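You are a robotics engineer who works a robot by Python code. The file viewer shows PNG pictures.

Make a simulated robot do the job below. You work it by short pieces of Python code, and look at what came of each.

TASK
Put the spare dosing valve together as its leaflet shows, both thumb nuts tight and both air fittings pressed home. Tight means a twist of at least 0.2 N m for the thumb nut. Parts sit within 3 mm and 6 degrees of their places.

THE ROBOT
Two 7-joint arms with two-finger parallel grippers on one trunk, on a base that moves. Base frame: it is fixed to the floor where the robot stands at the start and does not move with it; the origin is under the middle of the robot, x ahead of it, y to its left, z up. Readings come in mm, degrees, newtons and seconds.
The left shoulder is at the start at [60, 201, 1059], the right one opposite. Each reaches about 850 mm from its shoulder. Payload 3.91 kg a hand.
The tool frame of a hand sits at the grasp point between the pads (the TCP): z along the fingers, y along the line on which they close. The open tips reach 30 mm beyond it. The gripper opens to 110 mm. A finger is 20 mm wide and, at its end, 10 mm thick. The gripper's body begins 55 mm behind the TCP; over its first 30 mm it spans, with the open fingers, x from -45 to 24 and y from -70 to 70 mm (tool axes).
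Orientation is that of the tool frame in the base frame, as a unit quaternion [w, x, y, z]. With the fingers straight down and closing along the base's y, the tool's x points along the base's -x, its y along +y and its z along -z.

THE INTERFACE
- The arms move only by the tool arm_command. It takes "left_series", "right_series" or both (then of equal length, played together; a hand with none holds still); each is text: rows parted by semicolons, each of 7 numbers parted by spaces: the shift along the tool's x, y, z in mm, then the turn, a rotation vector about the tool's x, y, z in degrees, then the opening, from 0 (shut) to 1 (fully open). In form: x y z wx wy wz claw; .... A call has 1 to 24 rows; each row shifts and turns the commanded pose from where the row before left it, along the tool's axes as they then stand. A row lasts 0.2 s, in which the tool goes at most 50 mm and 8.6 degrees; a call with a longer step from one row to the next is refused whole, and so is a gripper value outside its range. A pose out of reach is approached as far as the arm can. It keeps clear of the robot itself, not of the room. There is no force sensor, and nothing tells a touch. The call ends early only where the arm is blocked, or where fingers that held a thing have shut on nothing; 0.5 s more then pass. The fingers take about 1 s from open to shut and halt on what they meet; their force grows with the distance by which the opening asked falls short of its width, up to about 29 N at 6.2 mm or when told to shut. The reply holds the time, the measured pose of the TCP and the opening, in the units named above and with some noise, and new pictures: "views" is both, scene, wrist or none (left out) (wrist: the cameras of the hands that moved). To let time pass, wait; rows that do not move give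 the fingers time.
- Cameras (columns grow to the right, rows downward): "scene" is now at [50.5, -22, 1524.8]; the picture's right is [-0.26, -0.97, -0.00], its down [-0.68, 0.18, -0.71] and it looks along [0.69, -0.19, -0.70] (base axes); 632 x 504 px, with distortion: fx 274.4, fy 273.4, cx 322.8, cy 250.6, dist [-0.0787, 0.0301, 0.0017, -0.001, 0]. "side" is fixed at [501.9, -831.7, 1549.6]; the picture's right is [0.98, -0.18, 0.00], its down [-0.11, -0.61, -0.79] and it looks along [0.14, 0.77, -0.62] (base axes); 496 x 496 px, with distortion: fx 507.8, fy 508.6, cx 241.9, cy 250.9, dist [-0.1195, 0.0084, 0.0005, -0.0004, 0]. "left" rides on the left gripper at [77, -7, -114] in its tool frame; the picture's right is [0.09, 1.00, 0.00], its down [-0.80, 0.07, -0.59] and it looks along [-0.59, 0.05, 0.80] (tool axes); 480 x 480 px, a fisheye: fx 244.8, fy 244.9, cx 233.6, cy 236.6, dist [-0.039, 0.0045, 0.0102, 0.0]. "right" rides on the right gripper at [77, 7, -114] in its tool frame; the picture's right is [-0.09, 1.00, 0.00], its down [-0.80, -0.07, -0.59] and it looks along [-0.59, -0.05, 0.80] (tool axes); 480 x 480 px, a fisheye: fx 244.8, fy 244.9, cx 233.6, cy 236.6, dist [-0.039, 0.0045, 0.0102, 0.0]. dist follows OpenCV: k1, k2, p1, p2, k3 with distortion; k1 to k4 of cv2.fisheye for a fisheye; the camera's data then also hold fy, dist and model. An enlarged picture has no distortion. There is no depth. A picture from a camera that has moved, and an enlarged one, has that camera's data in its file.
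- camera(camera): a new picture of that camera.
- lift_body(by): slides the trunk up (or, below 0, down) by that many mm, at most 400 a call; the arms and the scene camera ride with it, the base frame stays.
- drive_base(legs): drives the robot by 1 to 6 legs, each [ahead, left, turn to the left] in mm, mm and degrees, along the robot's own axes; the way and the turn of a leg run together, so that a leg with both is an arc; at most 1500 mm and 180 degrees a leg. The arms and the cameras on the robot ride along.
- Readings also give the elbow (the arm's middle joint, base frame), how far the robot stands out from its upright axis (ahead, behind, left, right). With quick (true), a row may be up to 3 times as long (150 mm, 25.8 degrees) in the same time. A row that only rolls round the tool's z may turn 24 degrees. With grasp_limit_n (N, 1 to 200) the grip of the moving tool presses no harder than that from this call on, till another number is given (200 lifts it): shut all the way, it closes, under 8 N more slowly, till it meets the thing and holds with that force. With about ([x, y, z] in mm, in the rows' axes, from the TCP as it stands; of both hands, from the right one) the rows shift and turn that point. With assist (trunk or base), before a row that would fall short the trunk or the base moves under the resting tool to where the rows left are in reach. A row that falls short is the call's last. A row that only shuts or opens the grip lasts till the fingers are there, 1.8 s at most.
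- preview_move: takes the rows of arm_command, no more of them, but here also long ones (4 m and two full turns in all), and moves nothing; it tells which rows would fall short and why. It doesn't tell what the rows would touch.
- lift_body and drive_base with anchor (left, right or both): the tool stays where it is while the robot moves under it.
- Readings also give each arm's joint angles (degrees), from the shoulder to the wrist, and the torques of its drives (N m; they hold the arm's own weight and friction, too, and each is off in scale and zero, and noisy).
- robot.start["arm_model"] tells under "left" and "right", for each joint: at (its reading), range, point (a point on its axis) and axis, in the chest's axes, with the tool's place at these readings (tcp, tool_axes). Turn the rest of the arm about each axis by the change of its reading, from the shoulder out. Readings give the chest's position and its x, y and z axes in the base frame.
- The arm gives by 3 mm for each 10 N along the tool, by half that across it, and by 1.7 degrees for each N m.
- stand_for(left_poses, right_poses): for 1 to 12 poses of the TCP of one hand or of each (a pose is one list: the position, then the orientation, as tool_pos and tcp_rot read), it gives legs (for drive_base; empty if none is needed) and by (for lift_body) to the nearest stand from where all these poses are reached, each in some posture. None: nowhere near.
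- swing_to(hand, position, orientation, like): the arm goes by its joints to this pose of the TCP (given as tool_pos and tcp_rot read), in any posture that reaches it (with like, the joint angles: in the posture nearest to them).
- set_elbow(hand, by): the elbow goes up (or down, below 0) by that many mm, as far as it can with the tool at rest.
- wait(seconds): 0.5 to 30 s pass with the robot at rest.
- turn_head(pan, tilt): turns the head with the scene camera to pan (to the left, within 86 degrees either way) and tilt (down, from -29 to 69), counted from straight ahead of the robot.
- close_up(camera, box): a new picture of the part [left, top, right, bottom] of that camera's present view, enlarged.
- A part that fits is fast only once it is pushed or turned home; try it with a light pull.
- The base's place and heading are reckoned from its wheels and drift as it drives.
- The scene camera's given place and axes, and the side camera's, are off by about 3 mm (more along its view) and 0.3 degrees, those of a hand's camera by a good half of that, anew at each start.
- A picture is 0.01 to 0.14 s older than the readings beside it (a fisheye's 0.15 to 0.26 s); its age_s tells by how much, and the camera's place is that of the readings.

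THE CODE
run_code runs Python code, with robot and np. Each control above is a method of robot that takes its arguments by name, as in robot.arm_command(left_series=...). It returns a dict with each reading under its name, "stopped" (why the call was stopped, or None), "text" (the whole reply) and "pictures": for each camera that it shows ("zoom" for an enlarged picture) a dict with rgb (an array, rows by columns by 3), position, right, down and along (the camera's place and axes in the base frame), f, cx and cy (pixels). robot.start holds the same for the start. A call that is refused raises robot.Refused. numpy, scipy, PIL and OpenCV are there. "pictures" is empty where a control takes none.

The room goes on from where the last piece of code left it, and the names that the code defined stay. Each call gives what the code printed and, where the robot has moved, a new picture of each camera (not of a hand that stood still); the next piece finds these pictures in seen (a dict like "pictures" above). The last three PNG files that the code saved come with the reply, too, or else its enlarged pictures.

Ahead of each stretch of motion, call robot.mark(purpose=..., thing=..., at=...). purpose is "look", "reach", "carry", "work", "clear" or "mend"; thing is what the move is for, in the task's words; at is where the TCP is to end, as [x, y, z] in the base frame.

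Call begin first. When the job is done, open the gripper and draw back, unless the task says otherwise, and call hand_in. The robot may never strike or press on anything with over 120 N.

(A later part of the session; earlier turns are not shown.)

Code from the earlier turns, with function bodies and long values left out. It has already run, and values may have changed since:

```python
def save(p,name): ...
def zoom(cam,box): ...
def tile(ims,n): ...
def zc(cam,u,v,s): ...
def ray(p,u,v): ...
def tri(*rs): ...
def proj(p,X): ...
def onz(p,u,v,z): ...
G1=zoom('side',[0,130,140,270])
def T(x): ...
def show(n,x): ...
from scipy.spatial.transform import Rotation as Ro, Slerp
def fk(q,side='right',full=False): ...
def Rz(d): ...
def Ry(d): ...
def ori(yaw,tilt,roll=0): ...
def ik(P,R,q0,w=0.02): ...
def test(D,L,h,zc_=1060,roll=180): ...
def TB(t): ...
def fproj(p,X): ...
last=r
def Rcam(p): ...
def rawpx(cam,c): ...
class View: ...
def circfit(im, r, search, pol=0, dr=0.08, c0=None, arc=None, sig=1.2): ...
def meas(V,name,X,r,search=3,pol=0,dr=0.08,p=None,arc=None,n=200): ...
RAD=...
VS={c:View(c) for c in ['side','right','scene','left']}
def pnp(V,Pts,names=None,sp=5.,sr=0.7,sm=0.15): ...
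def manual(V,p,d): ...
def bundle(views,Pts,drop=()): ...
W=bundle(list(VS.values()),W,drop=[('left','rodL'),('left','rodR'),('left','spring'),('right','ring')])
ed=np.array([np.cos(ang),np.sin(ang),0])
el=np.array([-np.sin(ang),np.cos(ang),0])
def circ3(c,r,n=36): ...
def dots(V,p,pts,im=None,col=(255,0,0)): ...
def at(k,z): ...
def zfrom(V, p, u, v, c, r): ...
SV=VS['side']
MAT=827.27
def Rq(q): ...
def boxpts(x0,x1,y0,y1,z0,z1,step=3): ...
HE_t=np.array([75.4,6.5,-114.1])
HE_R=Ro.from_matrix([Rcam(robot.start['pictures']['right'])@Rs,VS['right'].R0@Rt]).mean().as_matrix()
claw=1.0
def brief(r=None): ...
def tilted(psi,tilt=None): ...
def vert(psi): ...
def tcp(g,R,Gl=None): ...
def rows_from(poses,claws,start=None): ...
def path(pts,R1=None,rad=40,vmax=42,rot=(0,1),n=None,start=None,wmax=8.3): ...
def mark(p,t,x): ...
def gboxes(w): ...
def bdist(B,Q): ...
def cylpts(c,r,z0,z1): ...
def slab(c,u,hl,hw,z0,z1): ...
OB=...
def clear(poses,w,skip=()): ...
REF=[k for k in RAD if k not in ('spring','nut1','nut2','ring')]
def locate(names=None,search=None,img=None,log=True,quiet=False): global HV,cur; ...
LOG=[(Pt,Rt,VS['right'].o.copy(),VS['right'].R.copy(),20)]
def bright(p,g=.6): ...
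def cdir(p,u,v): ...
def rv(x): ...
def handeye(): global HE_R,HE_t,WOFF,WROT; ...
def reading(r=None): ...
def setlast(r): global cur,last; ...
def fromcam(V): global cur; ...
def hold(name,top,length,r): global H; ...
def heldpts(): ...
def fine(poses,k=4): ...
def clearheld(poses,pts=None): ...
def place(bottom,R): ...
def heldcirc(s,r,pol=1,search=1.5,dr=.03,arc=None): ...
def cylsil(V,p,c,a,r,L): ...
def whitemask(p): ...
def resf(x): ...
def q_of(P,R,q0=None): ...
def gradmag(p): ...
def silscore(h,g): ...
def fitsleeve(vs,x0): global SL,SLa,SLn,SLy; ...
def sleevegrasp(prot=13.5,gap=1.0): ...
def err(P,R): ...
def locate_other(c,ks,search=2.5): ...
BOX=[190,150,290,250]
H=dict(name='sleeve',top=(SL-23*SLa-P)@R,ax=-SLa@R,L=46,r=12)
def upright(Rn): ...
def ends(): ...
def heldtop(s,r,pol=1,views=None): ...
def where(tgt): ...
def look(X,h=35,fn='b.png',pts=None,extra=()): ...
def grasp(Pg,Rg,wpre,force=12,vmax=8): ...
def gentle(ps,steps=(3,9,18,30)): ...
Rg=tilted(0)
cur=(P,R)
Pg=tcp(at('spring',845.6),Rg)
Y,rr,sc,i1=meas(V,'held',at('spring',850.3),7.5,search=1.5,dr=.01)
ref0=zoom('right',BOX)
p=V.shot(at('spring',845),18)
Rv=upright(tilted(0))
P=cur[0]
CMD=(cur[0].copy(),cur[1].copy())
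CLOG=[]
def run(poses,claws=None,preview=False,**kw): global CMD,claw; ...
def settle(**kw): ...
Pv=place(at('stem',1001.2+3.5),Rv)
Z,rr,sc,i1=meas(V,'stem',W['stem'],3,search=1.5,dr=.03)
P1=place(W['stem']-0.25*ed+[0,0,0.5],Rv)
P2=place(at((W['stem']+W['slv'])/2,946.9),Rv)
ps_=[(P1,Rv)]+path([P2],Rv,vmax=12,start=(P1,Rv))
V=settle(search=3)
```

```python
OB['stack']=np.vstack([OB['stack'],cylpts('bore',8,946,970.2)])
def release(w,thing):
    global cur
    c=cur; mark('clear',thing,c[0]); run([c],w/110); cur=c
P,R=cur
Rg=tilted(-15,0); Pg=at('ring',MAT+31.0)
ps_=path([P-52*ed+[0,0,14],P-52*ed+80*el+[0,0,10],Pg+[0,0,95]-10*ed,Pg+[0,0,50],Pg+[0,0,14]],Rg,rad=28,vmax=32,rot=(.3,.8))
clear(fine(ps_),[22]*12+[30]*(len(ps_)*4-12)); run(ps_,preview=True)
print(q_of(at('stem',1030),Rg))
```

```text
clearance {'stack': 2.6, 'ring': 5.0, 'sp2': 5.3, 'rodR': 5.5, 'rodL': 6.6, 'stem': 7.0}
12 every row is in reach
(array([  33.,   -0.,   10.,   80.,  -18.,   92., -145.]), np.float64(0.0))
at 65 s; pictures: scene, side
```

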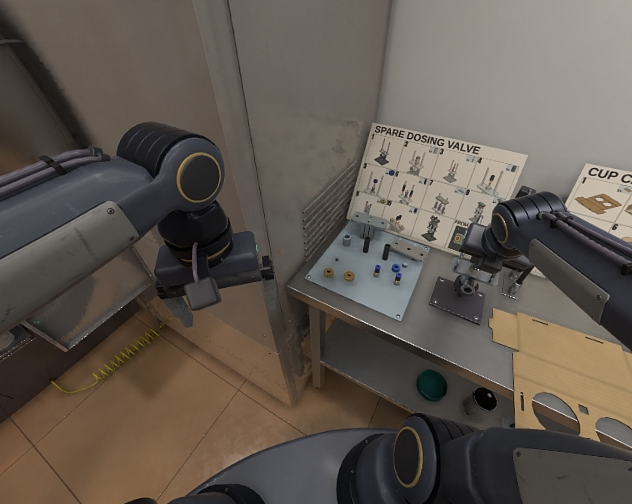

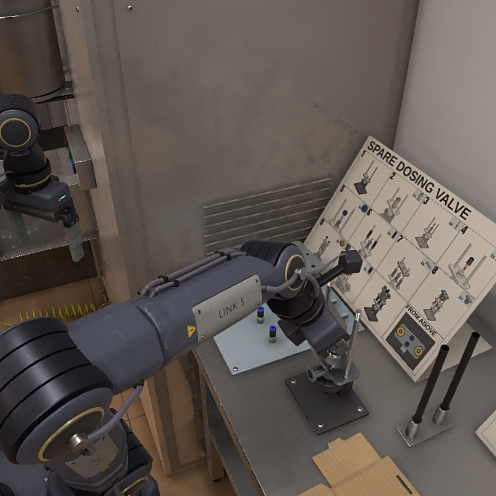

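```python
Rg=tilted(2,0)
ps_=path([P-54*ed+[0,0,14],P-54*ed+80*el+[0,0,10],Pg+[0,0,100]-10*ed,Pg+[0,0,55],Pg+[0,0,15]],Rg,rad=24,vmax=28,rot=(.3,.8))
clear(fine(ps_),[22]*12+[32]*(len(ps_)*4-12))
release(22,'spring')
mark('reach','blue ring',Pg); run(ps_,[22/110]*3+[32/110]*(len(ps_)-3))
V=settle(search=3,img='a.png'); err(*ps_[-1])
Y,rr,sc,i1=meas(V,'ring',W['ring'],4.5,search=1.5,pol=1,dr=.03); print('ring',T(Y-W['ring']),rr)
Z,rr,sc,i2=meas(SV,'stem',W['stem'],3,search=2,dr=.03); print('stem',T(Z-W['stem']),T(Z-W['bore'])); W['stem']=Z
save(tile([bright(V.shot(W['ring'],35)),SV.shot(at('bore',965),40),tile([i1,i2],1)],3),'b.png')
```

```text
clearance {'stack': 2.6, 'rodR': 5.5, 'ring': 6.4, 'rodL': 6.6, 'stem': 7.0, 'sp2': 9.3}
t 65.7 stopped None pos [729.5, -358.2, 979.8] w 21.6 q [22.1, -17.4, 1.7, 114.2, -37.7, 48.3, -143.9] tau [-1.39, -2.71, 2.12, -4.58, -0.33, -0.48, 0.04] chest z 908.0 elbow [ 262. -635. 1227.]
t 68.9 stopped None pos [719.8, -188.0, 873.8] w 31.6 q [23.2, 22.4, 18.1, 88.3, -28.7, 70.1, -134.2] tau [-4.46, -9.03, 3.24, -3.72, -0.12, -0.09, 0.06] chest z 908.2 elbow [ 467. -546. 1184.]
  locate 5 pts, worst 0.15 dropped ['bsFR', 'bsBL'] minus reading [-3.65  0.58  0.86] [-0.    0.14 -0.25]
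  actual minus commanded [ 0.37  0.56  1.49 -0.33 -0.02 -0.22]
  pose error [1.85 1.12 1.59] [-0.02 -0.09 -0.12]
ring [ 0.04 -0.03  0.  ] 4.51513132573369
stem [-0.06 -0.08  0.  ] [ 0.85 -0.55 69.04]
at 69 s; pictures: scene, right, side, a.png, b.png
```

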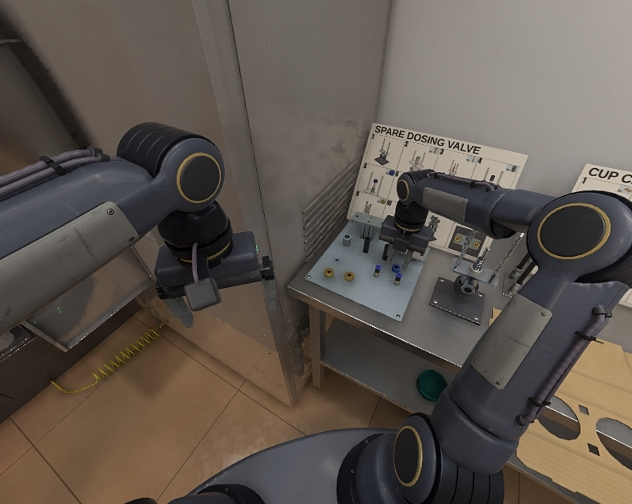

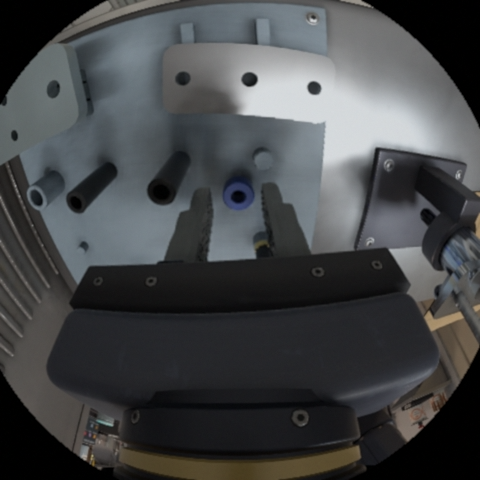

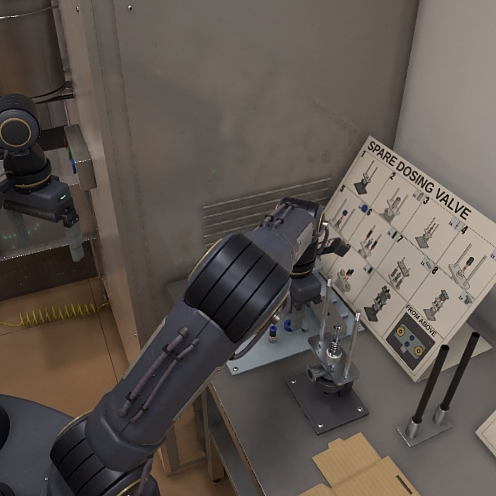

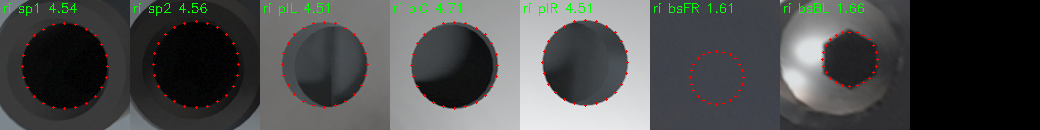

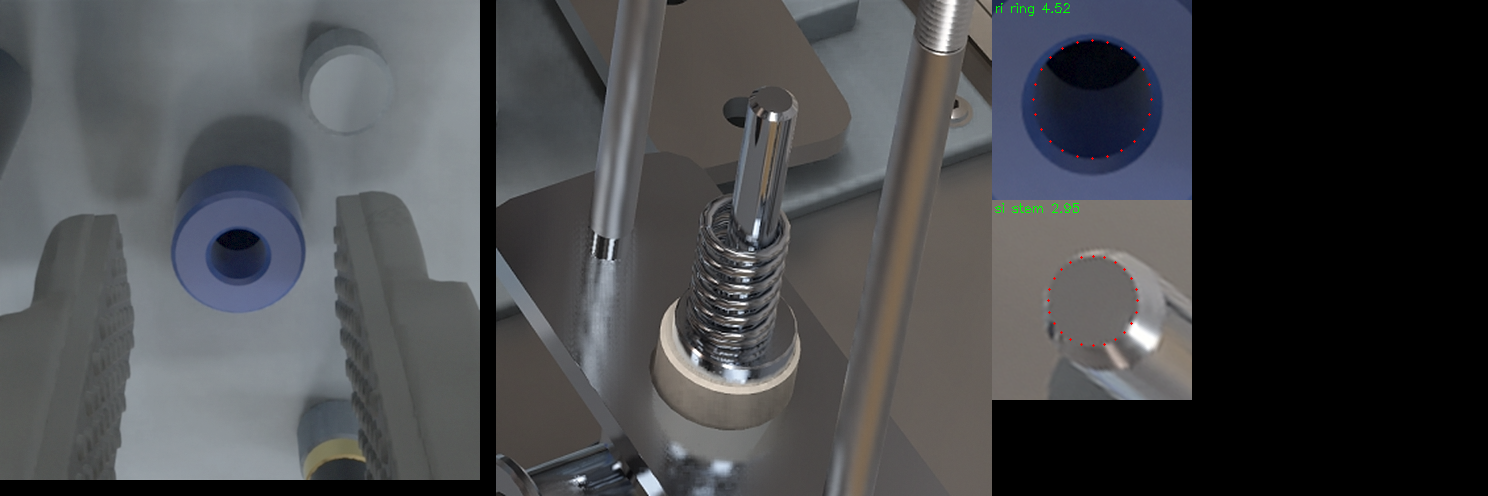

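```python
def blend(tgt,k=.25):
    global cur
    e=cur[0]-tgt; cur=(cur[0]-k*e*np.array([1,1,0]),cur[1])
blend(ps_[-1][0]); grasp(Pg+[0,0,.2],Rg,28,force=10)
V=settle(search=2.5); err(Pg,Rg)
Y,rr,sc,i1=meas(V,'held',W['ring'],4.5,search=2,pol=1,dr=.02); print(T(Y-W['ring']),rr)
hold('ring',at(Y,MAT+12),12,11); print(H)
ref0=zoom('right',BOX); p=V.shot(W['ring'],20); save(tile([bright(ref0),dots(V,p,ends(),im=bright(p)),i1],3),'b.png')
Rv=upright(tilted(-12,0)); Pv=place(at('stem',1001.2+3.5),Rv); P=cur[0]
ps_=gentle(path([P+[0,0,110],Pv-45*ed+95*el+[0,0,14],Pv-45*ed+8*el+[0,0,14],Pv+[0,0,12],Pv],Rv,rad=40,vmax=30,rot=(.2,.7)),(5,17))
clear(fine(ps_),22); clearheld(ps_); print(len(ps_))
ps_=gentle(path([P+[0,0,110],Pv+100*el+[0,0,85],Pv+[0,0,85],Pv],Rv,rad=40,vmax=30,rot=(.2,.7)),(5,17))
clear(fine(ps_),22); clearheld(ps_); run(ps_,preview=True)
```

```text
clearance {'mat': 1.2, 'ring': 2.5, 'peg2': 6.6, 'sp2': 8.4, 'fit1': 27.1, 'fit2': 28.1}
t 71.4 stopped None pos [717.7, -188.7, 856.0] w 21.2 q [23.8, 23.1, 17.6, 90.4, -29.2, 67.1, -133.8] tau [-4.48, -8.84, 3.42, -3.98, -0.06, 0.0, 0.04] chest z 908.2 elbow [ 471. -543. 1185.]
  locate 7 pts, worst 0.15 dropped [] minus reading [-3.22 -0.46  1.46] [-0.02 -0.06 -0.31]
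  actual minus commanded [ 0.42 -0.39  0.69 -0.25 -0.2  -0.4 ]
  pose error [ 0.52 -0.58 -0.61] [ 0.08 -0.19 -0.18]
[-0.42 -0.53  0.  ] 4.531970516419625
{'name': 'ring', 'top': array([-1.  , -0.06, 18.39]), 'ax': array([ 0., -0., -1.]), 'L': 12, 'r': 11}
  clearance {'mat': 1.6, 'rodR': 4.6, 'rodL': 5.6, 'peg2': 6.8, 'stem': 7.9, 'sp2': 11.4}
  load clearance {'stem': 7.7, 'peg2': 12.7, 'rodR': 22.7, 'rodL': 22.8, 'sp2': 28.7}
15
  clearance {'mat': 1.6, 'rodR': 4.7, 'rodL': 5.2, 'peg2': 6.8, 'stem': 7.9, 'sp2': 11.4}
  load clearance {'stem': 7.7, 'peg2': 12.7, 'rodL': 15.0, 'rodR': 22.7, 'sp2': 28.7}
18 every row is in reach
at 72 s; pictures: scene, right, side, b.png
```

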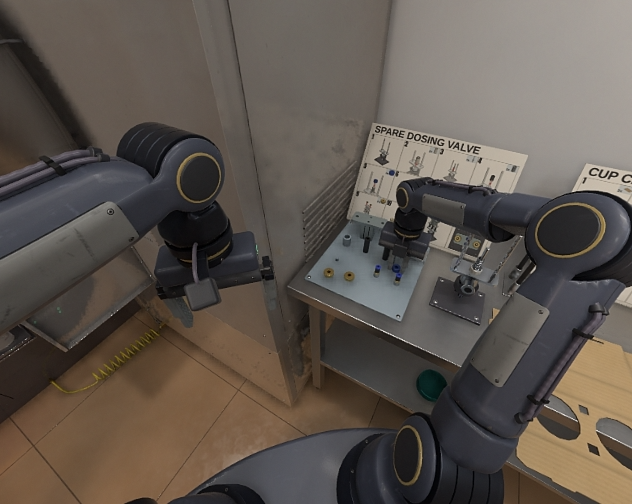

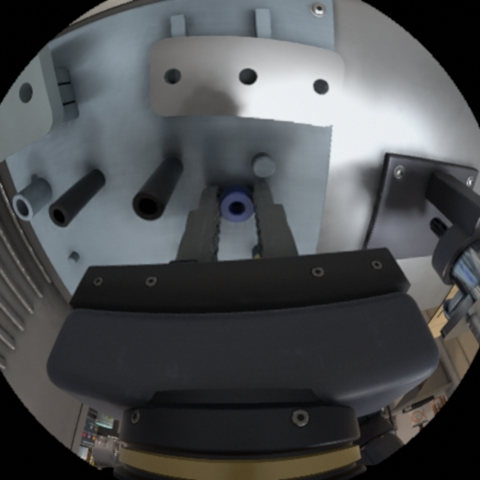

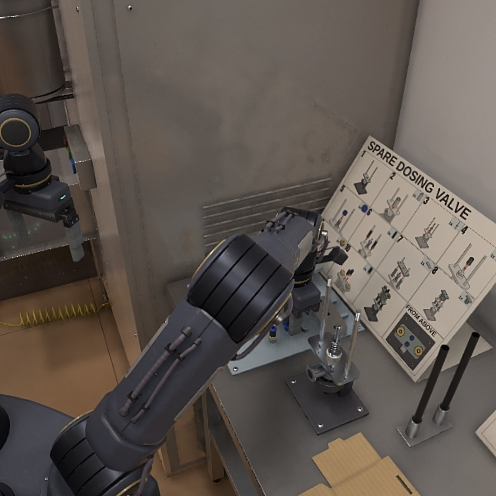

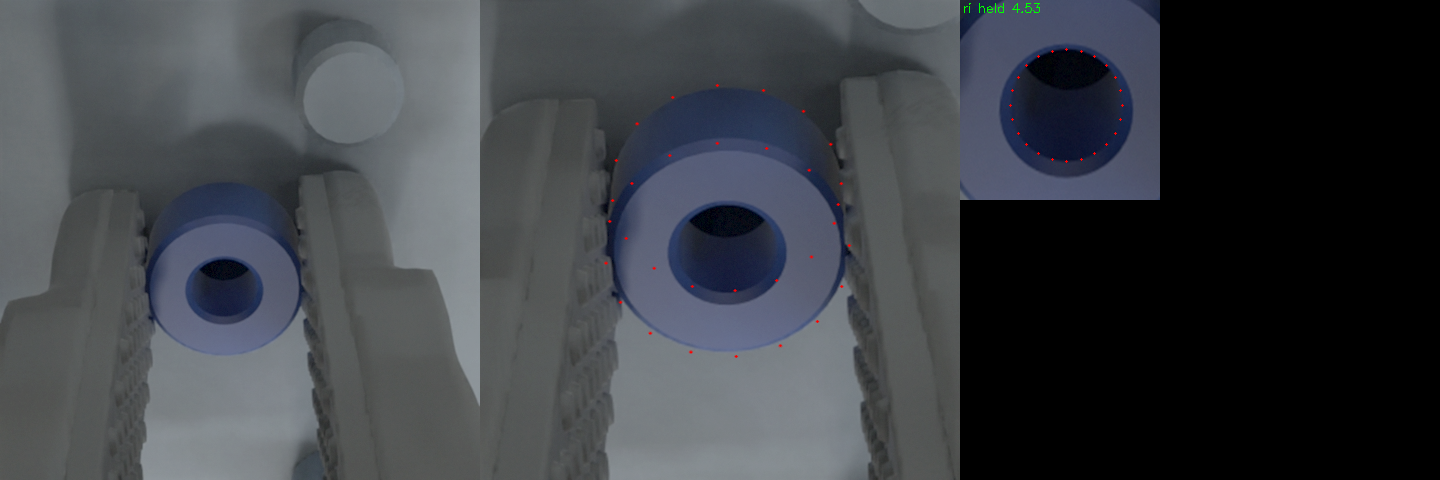

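```python
Rv=upright(tilted(-90,0)); Pv=place(at('stem',1001.2+3.5),Rv)
ps_=gentle(path([P+[0,0,110],Pv-58*ed+95*el+[0,0,16],Pv-58*ed+4*el+[0,0,16],Pv+[0,0,14],Pv],Rv,rad=40,vmax=30,rot=(.2,.8)),(4,13))
clear(fine(ps_),22); clearheld(ps_); print(len(ps_))
a=min(bdist(gboxes(22),(OB[k]-P_)@R_).min() for P_,R_ in fine(ps_) for k in ('rodL','rodR'))
assert a>9
mark('carry','blue ring',Pv-[0,0,34]); run(ps_)
V=settle(search=3,img='a.png'); where(W['stem']); d,ims=heldtop(.85,4.5)
look(W['stem']+[0,0,8],22,extra=[bright(ref0),bright(zoom('right',BOX))])
P,R=cur; CV=View('scene'); CV.o=CV.o0+(VS['scene'].o-VS['scene'].o0); CV.R=CV.R0@VS['scene'].R0.T@VS['scene'].R
p=CV.shot(P+R@[-30,0,-60],55); save(dots(CV,p,boxpts(*gboxes(22)[7],step=4)@R.T+P,im=bright(p)),'c.png')
```

```text
clearance {'mat': 1.3, 'peg2': 6.8, 'stem': 7.9, 'sp2': 11.4, 'rodL': 19.9, 'rodR': 23.3}
  load clearance {'stem': 7.7, 'peg2': 12.7, 'rodR': 22.5, 'rodL': 23.5, 'sp2': 28.7}
19
t 76.1 stopped None pos [738.8, -358.4, 1033.4] w 21.2 q [26.0, 0.2, 3.0, 79.1, -18.8, 92.6, -71.0] tau [-2.46, -6.42, 2.04, -4.19, -0.17, -0.1, 0.04] chest z 908.2 elbow [ 358. -600. 1223.]
  locate 6 pts, worst 0.02 dropped [] minus reading [-3.98  1.12  0.95] [ 0.12  0.09 -0.18]
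  actual minus commanded [-0.51  0.07  0.94 -0.36 -0.07 -0.23]
  bottom minus target [ 0.79 -0.46  3.05] lean deg [0.13 0.1 ]
  held circle: stereo minus model [ 0.35  0.28 -0.46] [0.2, 0.2]
at 77 s; pictures: scene, right, side, a.png, b.png, c.png
```

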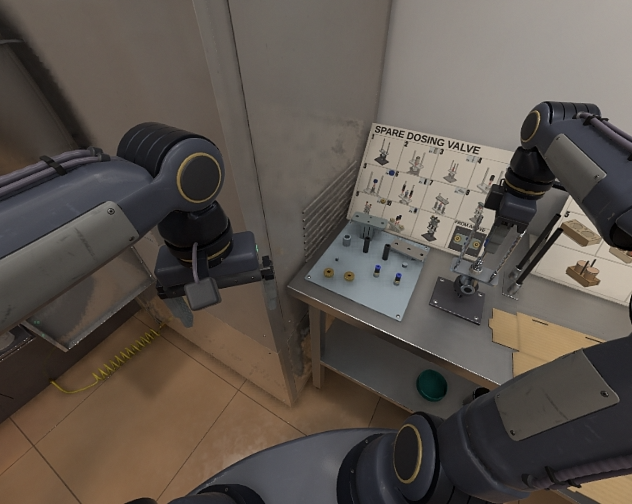

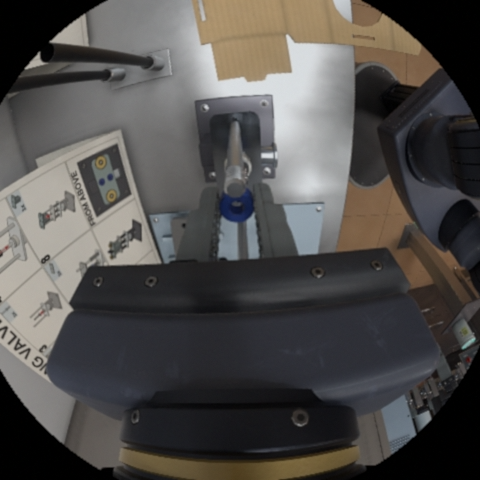

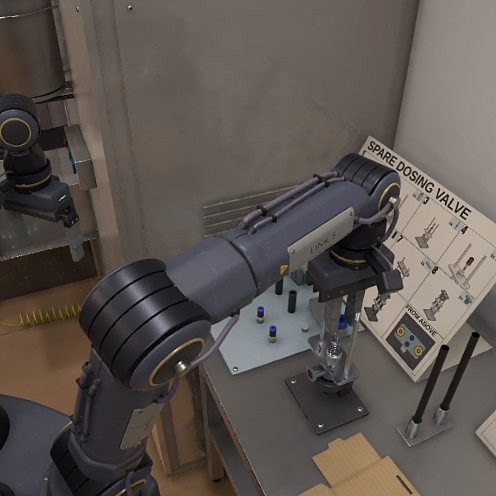

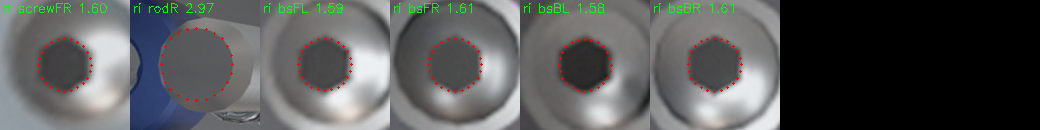

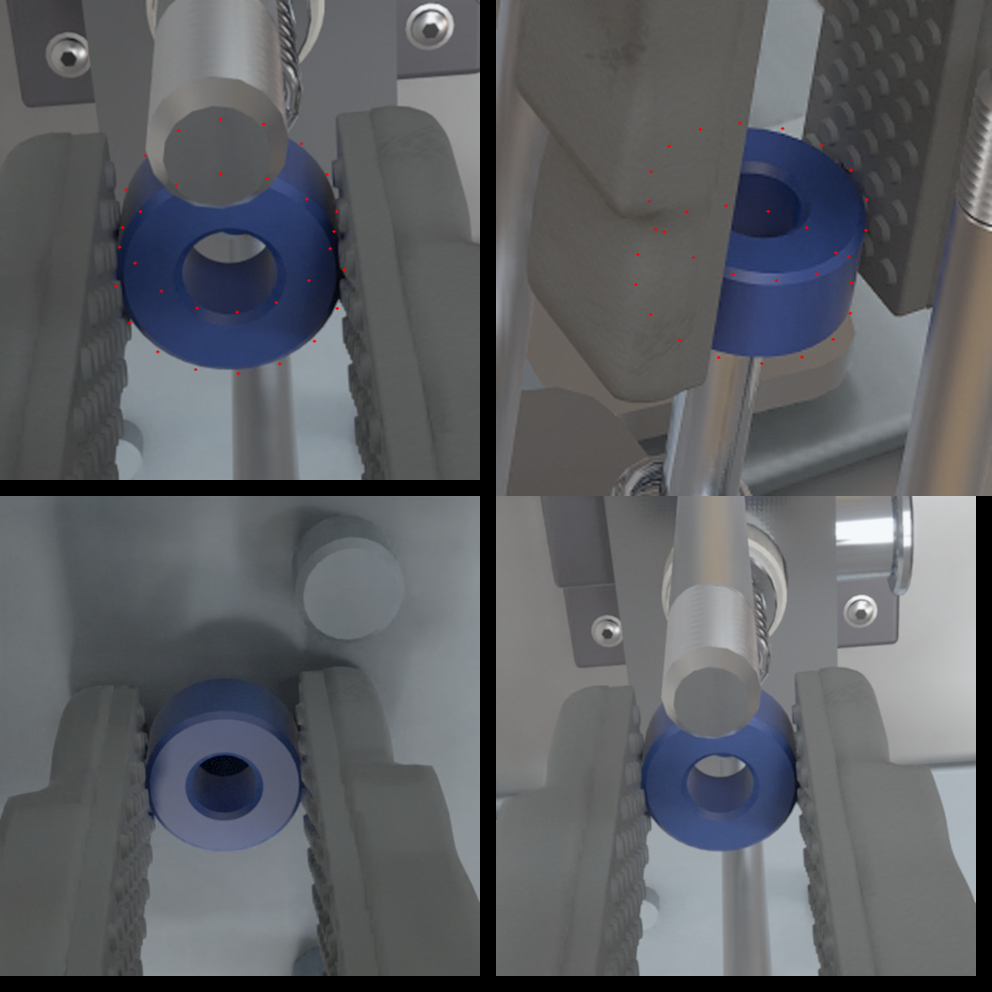

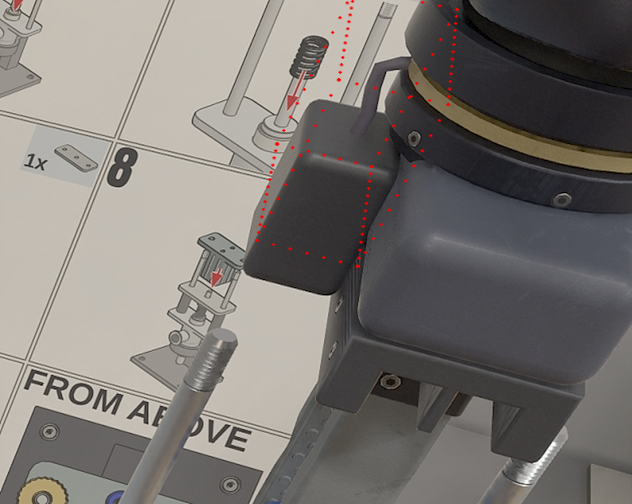

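```python
def intool(Vv,p,u,v,axis,val):
    o,d=Vv.ray(p,u,v); o=(o-cur[0])@cur[1]; d=d@cur[1]; return o+d*(val-o[axis])/d[axis]
for b in (10,15,20): print(b,intool(CV,p,246,276,1,b),intool(CV,p,330,294,1,b),intool(CV,p,303,160,1,b),intool(CV,p,310,100,1,-b))
print('rail corner',intool(CV,p,316,402,2,-55))
# start picture of the left gripper from the side
o,d=ray(G1,300,169); Pl=np.array(robot.start['left_tool_pos']); Rl=Rq(robot.start['left_tcp_rot']); o=(o-Pl)@Rl; d=d@Rl
for b in (10,15,20): print(o+d*(-b-o[1])/d[1])
o,d=ray(G1,240,242); o=(o-Pl)@Rl; d=d@Rl; print('rail',o+d*(-54-o[1])/d[1])
```

```text
10 [-42.54  10.   -56.48] [-23.72  10.   -57.57] [-43.05  10.   -89.9 ] [-45.3  -10.   -95.29]
15 [-43.16  15.   -59.33] [-24.54  15.   -60.41] [-43.67  15.   -92.41] [-44.73 -15.   -92.93]
20 [-43.79  20.   -62.18] [-25.35  20.   -63.25] [-44.29  20.   -94.92] [-44.15 -20.   -90.57]
rail corner [-22.41  54.44 -55.  ]
[-48.31 -10.   124.11]
[-49.16 -15.   121.39]
[-50.01 -20.   118.67]
rail [-16.57 -54.   141.17]
at 77 s; pictures: none, as the robot has not moved
```

```python
def gboxes(w):
    h=w/2; B=[]
    for s in (1,-1):
        for (x,y0,y1,z0,z1) in [(10,0,10,7,30),(10,0,17,-34,7),(10.5,-1,15,-72,-34)]:
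            a,b=sorted((s*(h+y0),s*(h+y1))); B.append((-x,x,a,b,z0,z1))
    B+=[(-24,24,-58,58,-110,-55),(-45,-24,-16,16,-105,-59),(-45,45,-45,45,-165,-98),(-50,50,-55,55,-250,-165),(45,80,-10,14,-140,-110),(62,107,-12,26,-148,-100)]
    return np.array(B,float)
blend(Pv,.15)
P1=place(W['stem']+[0,0,1.5],Rv); P2=place(at(W['stem']*.8+W['slv']*.2,982),Rv)
ps_=[(P1,Rv)]+path([P2],Rv,vmax=5,start=(P1,Rv)); clear(fine(ps_),28)
run(ps_); V=settle(search=3); where(W['stem'])
look(at('stem',988),25,extra=[bright(zoom('right',BOX))])
```

```text
clearance {'rodL': 3.0, 'rodR': 8.8, 'stem': 9.7, 'stack': 13.3, 'flange': 50.1, 'port': 57.7}
t 78.3 stopped None pos [736.5, -356.4, 1011.4] w 21.2 q [26.3, 0.0, 2.4, 83.2, -18.7, 88.5, -70.6] tau [-2.33, -5.62, 1.97, -4.16, -0.04, -0.11, 0.01] chest z 908.2 elbow [ 356. -600. 1227.]
  locate 6 pts, worst 0.02 dropped [] minus reading [-3.15  0.46  1.25] [ 0.11  0.07 -0.18]
  actual minus commanded [-0.52  1.23  0.99 -0.47  0.03 -0.06]
  bottom minus target [ -0.13   1.27 -19.15] lean deg [0.1  0.11]
at 79 s; pictures: scene, right, side, b.png
```

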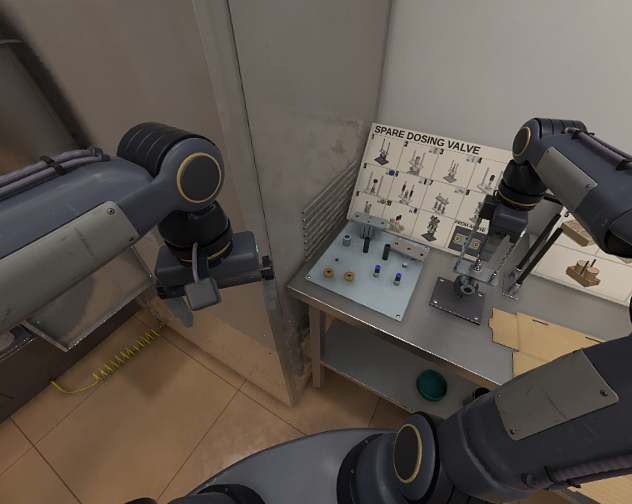

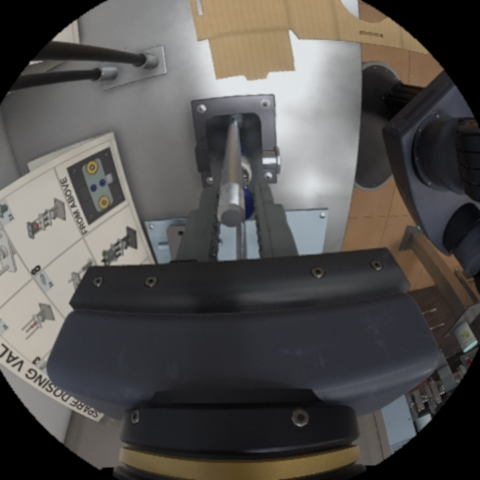

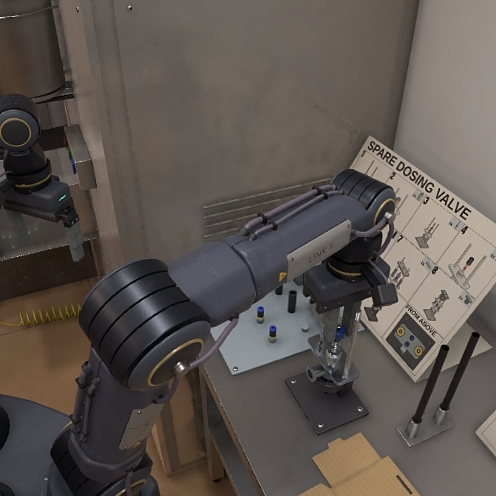

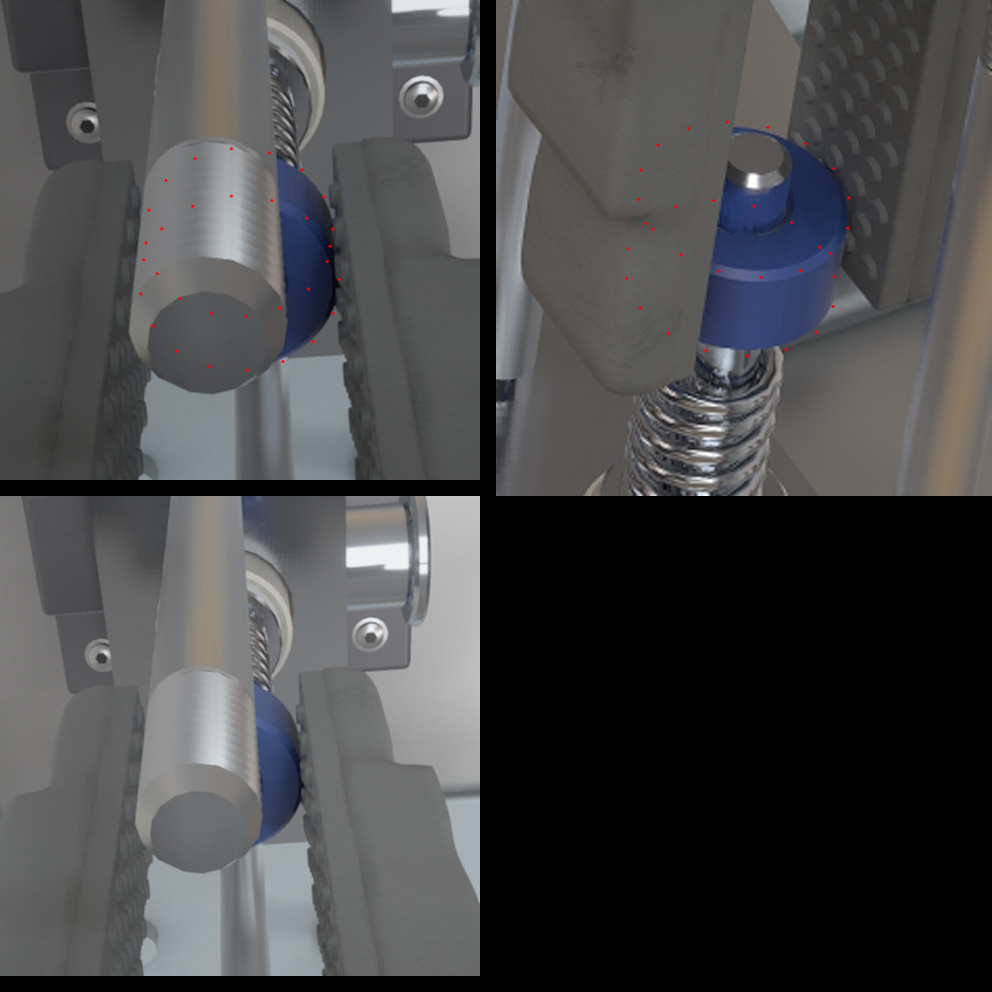

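```python
OB['stack']=np.vstack([OB['stack'],cylpts('bore',11,970,982.2)])
P,R=cur; G=np.array([0,0,13.]); Rg=tilted(0); Pg=tcp(at('sp2',862),Rg)
ps_=path([P+[0,0,42],P-62*ed+[0,0,45],P-55*ed+100*el+[0,0,30],Pg+[0,0,60]-20*ed,Pg+[0,0,14]-4*ed],Rg,rad=22,vmax=30,rot=(.27,.85))
clear(fine(ps_),28); print(len(ps_))
def minclear(ps,w,ks): return min(bdist(gboxes(w),(OB[k]-P_)@R_).min() for P_,R_ in fine(ps) for k in ks)
print(minclear(ps_,28,['stem']),[round(float(bdist(gboxes(28),(np.vstack([OB['rodL'],OB['rodR']])-P_)@R_).min())) for P_,R_ in ps_])
```

```text
clearance {'stack': 3.7, 'rodL': 5.6, 'sp2': 6.0, 'stem': 9.1, 'rodR': 10.3, 'sp1': 19.9}
19
9.073213521720199 [13, 26, 24, 29, 25, 22, 35, 51, 65, 67, 67, 68, 73, 77, 86, 97, 107, 107, 107]
at 79 s; pictures: none, as the robot has not moved
```

```python
release(28,'blue ring'); mark('reach','spacer',Pg); run(ps_)
V=settle(search=3,img='a.png'); err(*ps_[-1])
Z,rr,sc,i2=meas(SV,'stem',W['stem'],3,search=2.5,dr=.03); print('stem',T(Z-W['stem']),T(Z-W['bore'])); W['stem']=Z
p=SV.shot(at('bore',970),35)
save(tile([bright(V.shot(W['sp2'],35)),dots(SV,p,circ3(at('stem',982.2),10.2))],2),'b.png')
```

```text
t 79.6 stopped None pos [736.1, -356.0, 1011.4] w 28.1 q [26.3, -0.3, 2.4, 83.6, -18.5, 88.0, -70.6] tau [-2.49, -5.84, 2.09, -4.51, -0.09, -0.01, 0.04] chest z 908.2 elbow [ 356. -601. 1225.]
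t 84.0 stopped None pos [725.7, -147.5, 886.0] w 28.1 q [15.2, 19.0, 20.8, 104.0, -67.5, 54.0, -95.5] tau [-4.26, -7.93, 3.62, -4.03, -0.48, -0.01, 0.01] chest z 908.1 elbow [ 446. -539. 1199.]
  locate 9 pts, worst 0.09 dropped ['bsFR', 'bsBL'] minus reading [-3.8  -0.44  1.18] [ 0.05 -0.05 -0.16]
  actual minus commanded [ 1.47 -0.78 -0.23 -0.33  0.04 -0.59]
  pose error [ 1.84 -0.97  0.48] [ 0.13  0.01 -0.53]
stem [-0.05 -0.02  0.  ] [ 0.8  -0.57 69.04]
at 85 s; pictures: scene, right, side, a.png, b.png
```

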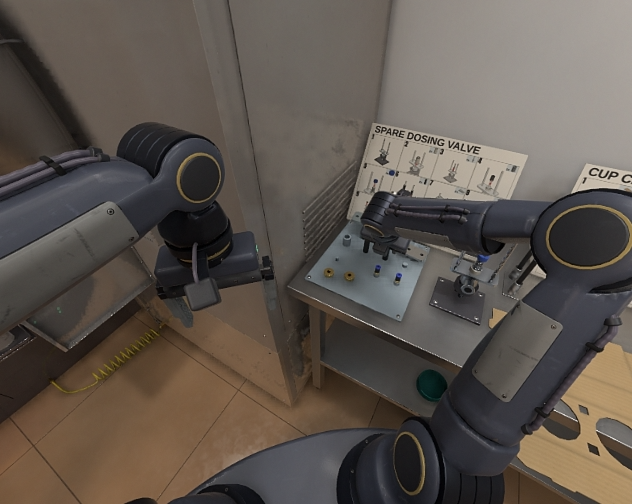

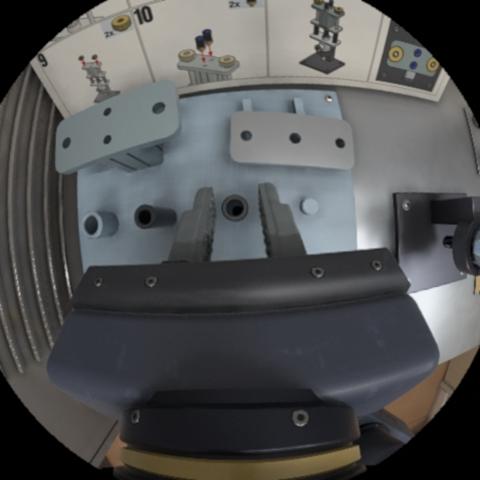

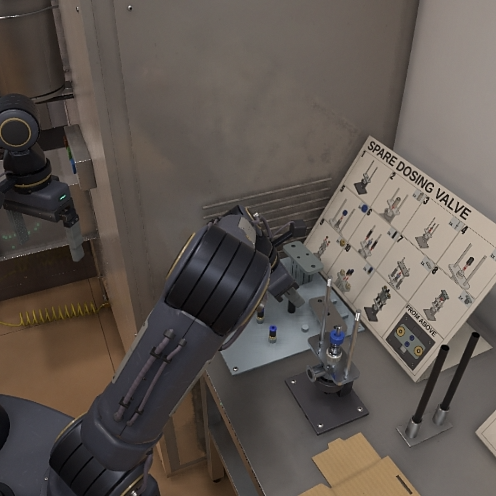

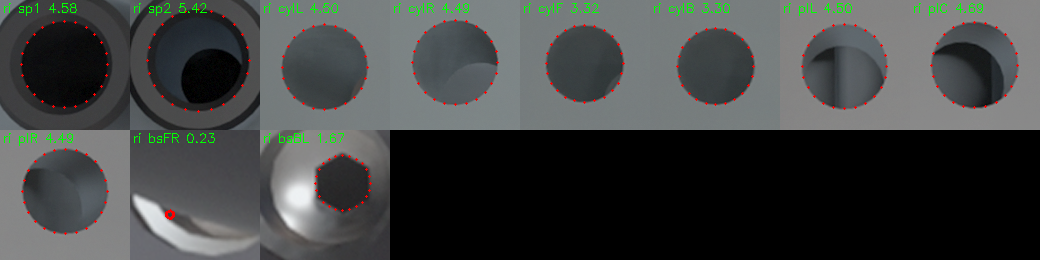

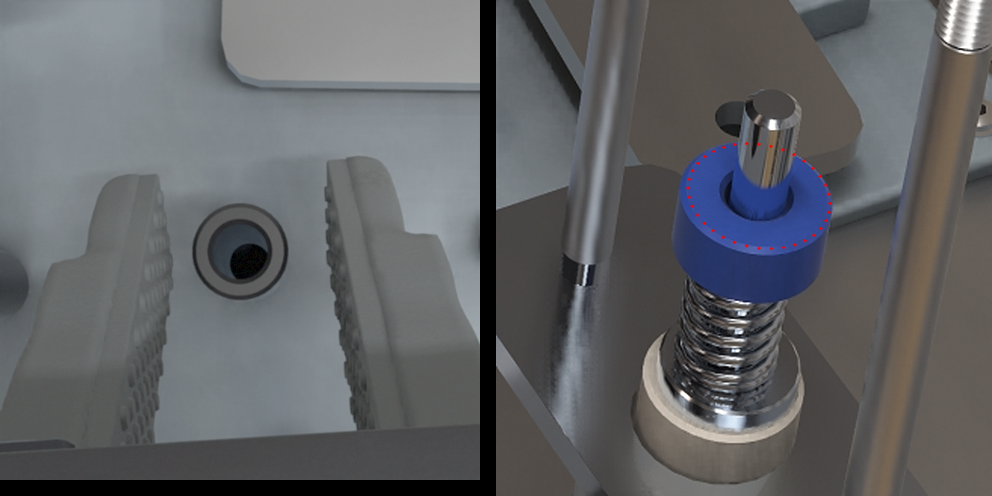

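```python
def locate(names=None,search=None,img=None,log=True,quiet=False):
    global cur,HV
    P,R=cur; V=View('right',o=P+R@HE_t,R=HE_R@R.T); V.o0,V.R0=V.o.copy(),V.R.copy()
    B=gboxes(last['right_grip_width'])[:7]; ks=[]
    for k in (names or REF):
        c=V.c(W[k])
        if np.degrees(np.arctan2(np.hypot(c[0],c[1]),c[2]))>56: continue
        u,v=rawpx('right',c)
        if not(14<u<466 and 14<v<466): continue
        Q=(V.o+(W[k]-V.o)*np.linspace(.1,1,120)[:,None]-P)@R
        if bdist(B,Q).min()<1.0: continue
        ks.append(k)
    pics={k:V.shot(W[k],(RAD[k][0]+6)*1.2) for k in ks}
    for sr in (search or 3.5,1.0):
        V.obs={}; ims=[]; bad=[]
        for k in ks:
            Y,rr,sc,im=meas(V,k,W[k],RAD[k][0],search=sr,pol=RAD[k][1],dr=.025,p=pics[k],n=130); ims.append(im)
            if abs(rr-RAD[k][0])>.07+.015*RAD[k][0] or sc<.17: V.obs.pop(k); bad.append(k)
        while True:
            x,e=pnp(V,W,sp=1.5,sr=.2,sm=.05); k=max(e,key=e.get)
            if e[k]<.25 or len(e)<=3: break
            V.obs.pop(k); bad.append(k)
    if img: save(tile(ims,8),img)
    Rn=V.R.T@HE_R; Pn=V.o-Rn@HE_t
    if not quiet: print('  locate',len(e),'pts, worst',max(e.values()),'dropped',bad,'minus reading',T(Pn-last['right_tool_pos']),T(np.degrees(Ro.from_matrix(Rn@Rq(last['right_tcp_rot']).T).as_rotvec())))
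    if log: LOG.append((np.array(last['right_tool_pos']),Rq(last['right_tcp_rot']),V.o.copy(),V.R.copy(),len(e)))
    cur=(Pn,Rn); HV=V
    return V
REF.remove('sp2'); setlast(last); V=locate(search=3,log=False); err(*ps_[-1])
blend(ps_[-1][0]); grasp(Pg,Rg,23,force=12)
V=settle(search=2.5); err(Pg,Rg)
def spacer_in_hand(k):
    Y,rr,sc,i1=meas(HV,'held',at(k,878.27),5.5,search=2,pol=1,dr=.02); print(T(Y-W[k]),rr)
    hold(k,Y,51,8); Y2,i2=heldcirc(50,4.5,pol=0,search=1.5)
    return [i1,i2]
ims=spacer_in_hand('sp2'); print(H)
ref0=zoom('right',BOX); save(tile([bright(ref0)]+ims,3),'b.png')
Rv=upright(tilted(-8)); Pv=place(W['rodR']+[0,0,3],Rv); P=cur[0]
ps_=gentle(path([P+[0,0,110],Pv+150*el+[0,0,28],Pv+[0,0,26],Pv],Rv,rad=50,vmax=36,rot=(.2,.8)),(5,17))
clear(fine(ps_),16); clearheld(ps_); run(ps_,preview=True); print(q_of(Pv,Rv))
```

```text
locate 9 pts, worst 0.09 dropped ['bsFR'] minus reading [-3.78 -0.42  1.21] [ 0.03 -0.02 -0.16]
  pose error [ 1.86 -0.95  0.51] [ 0.12  0.04 -0.54]
  clearance {'sp2': 2.8, 'mat': 15.0, 'plate': 21.3, 'sp1': 21.5, 'peg2': 28.9, 'fit1': 34.6}
t 86.7 stopped None pos [728.4, -146.7, 870.0] w 15.7 q [15.6, 20.3, 19.9, 105.1, -69.6, 51.7, -94.0] tau [-4.12, -7.92, 3.4, -3.77, -0.57, -0.06, 0.05] chest z 908.1 elbow [ 450. -537. 1197.]
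  locate 9 pts, worst 0.09 dropped [] minus reading [-4.5  -0.05  2.18] [ 0.04  0.08 -0.16]
  actual minus commanded [ 1.04 -1.08 -0.94 -0.13  0.05 -0.26]
  pose error [ 0.02 -0.44 -0.72] [ 0.21 -0.02  0.33]
[ 0.23 -0.44  1.03] 5.355679113393162
  held circle at 50 shift [0.02 0.42 0.  ] r 4.47
{'name': 'sp2', 'top': array([ 9.43,  0.02, -1.13]), 'ax': array([ 0.54, -0.  , -0.84]), 'L': 51, 'r': 8}
  clearance {'mat': 15.5, 'rodR': 17.7, 'plate': 21.7, 'sp1': 25.4, 'cyl': 32.0, 'peg2': 32.2}
  load clearance {'rodR': 5.0, 'rodL': 29.8, 'plate': 30.4, 'peg2': 41.5, 'sp1': 42.5}
16 every row is in reach
(array([  28.,  -20.,   10.,   91.,  -32.,   73., -150.]), np.float64(0.0))
at 87 s; pictures: scene, right, side, b.png
```

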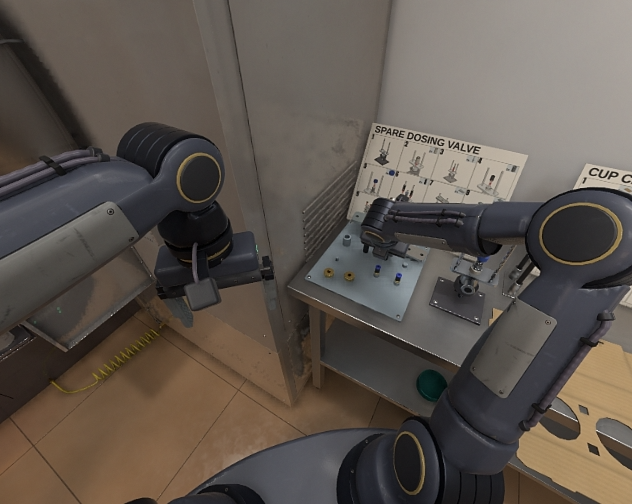

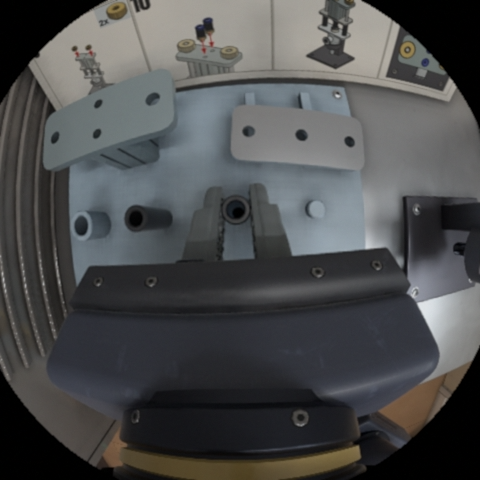

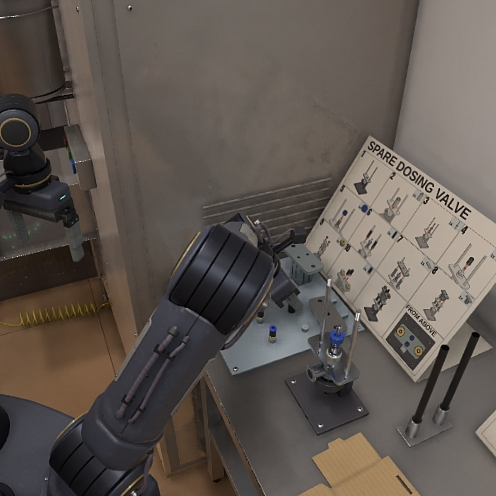

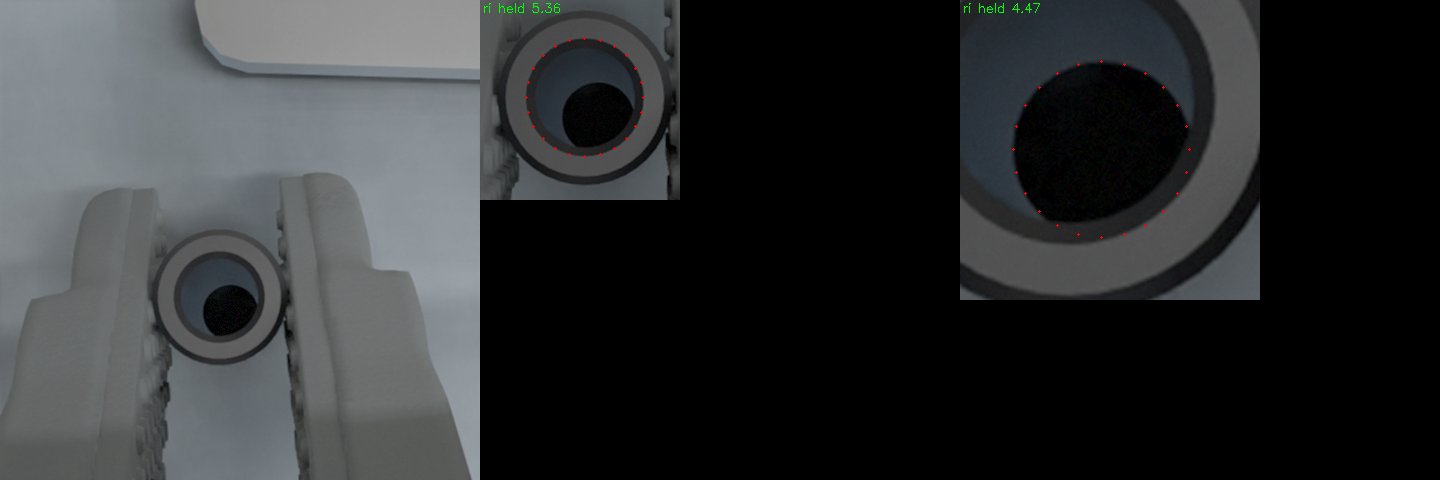

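```python
mark('carry','spacer',Pv-[0,0,122]); run(ps_)
V=settle(search=3,img='a.png'); where(W['rodR'])
def refit_spacer():
    Y1,i1=heldcirc(0,5.36,dr=.01); Y2,i2=heldcirc(50,4.5,pol=0,search=1.0,dr=.01,arc=np.r_[130:330:3]); return Y1,Y2,[i1,i2]
Y1,Y2,ims=refit_spacer()
look(W['rodR']+[0,0,18],22,extra=[bright(zoom('right',[215,188,258,231])),tile(ims,1)])
```

```text
t 90.8 stopped None pos [734.9, -393.4, 1116.6] w 15.7 q [20.3, -19.3, 5.3, 90.7, -35.5, 74.1, -147.2] tau [-1.43, -1.87, 2.8, -5.01, -0.43, -0.43, 0.07] chest z 908.8 elbow [ 252. -641. 1220.]
  locate 12 pts, worst 0.19 dropped [] minus reading [-4.69  0.49  1.39] [-0.02  0.2  -0.21]
  actual minus commanded [-2.34  0.73  1.98 -0.17  0.02 -0.24]
  bottom minus target [-2.45  1.03  5.33] lean deg [-0.03  0.04]
  held circle at 0 shift [0.05 0.01 0.  ] r 5.35
  held circle at 50 shift [0.12 0.36 0.  ] r 4.5
at 91 s; pictures: scene, right, side, a.png, b.png
```

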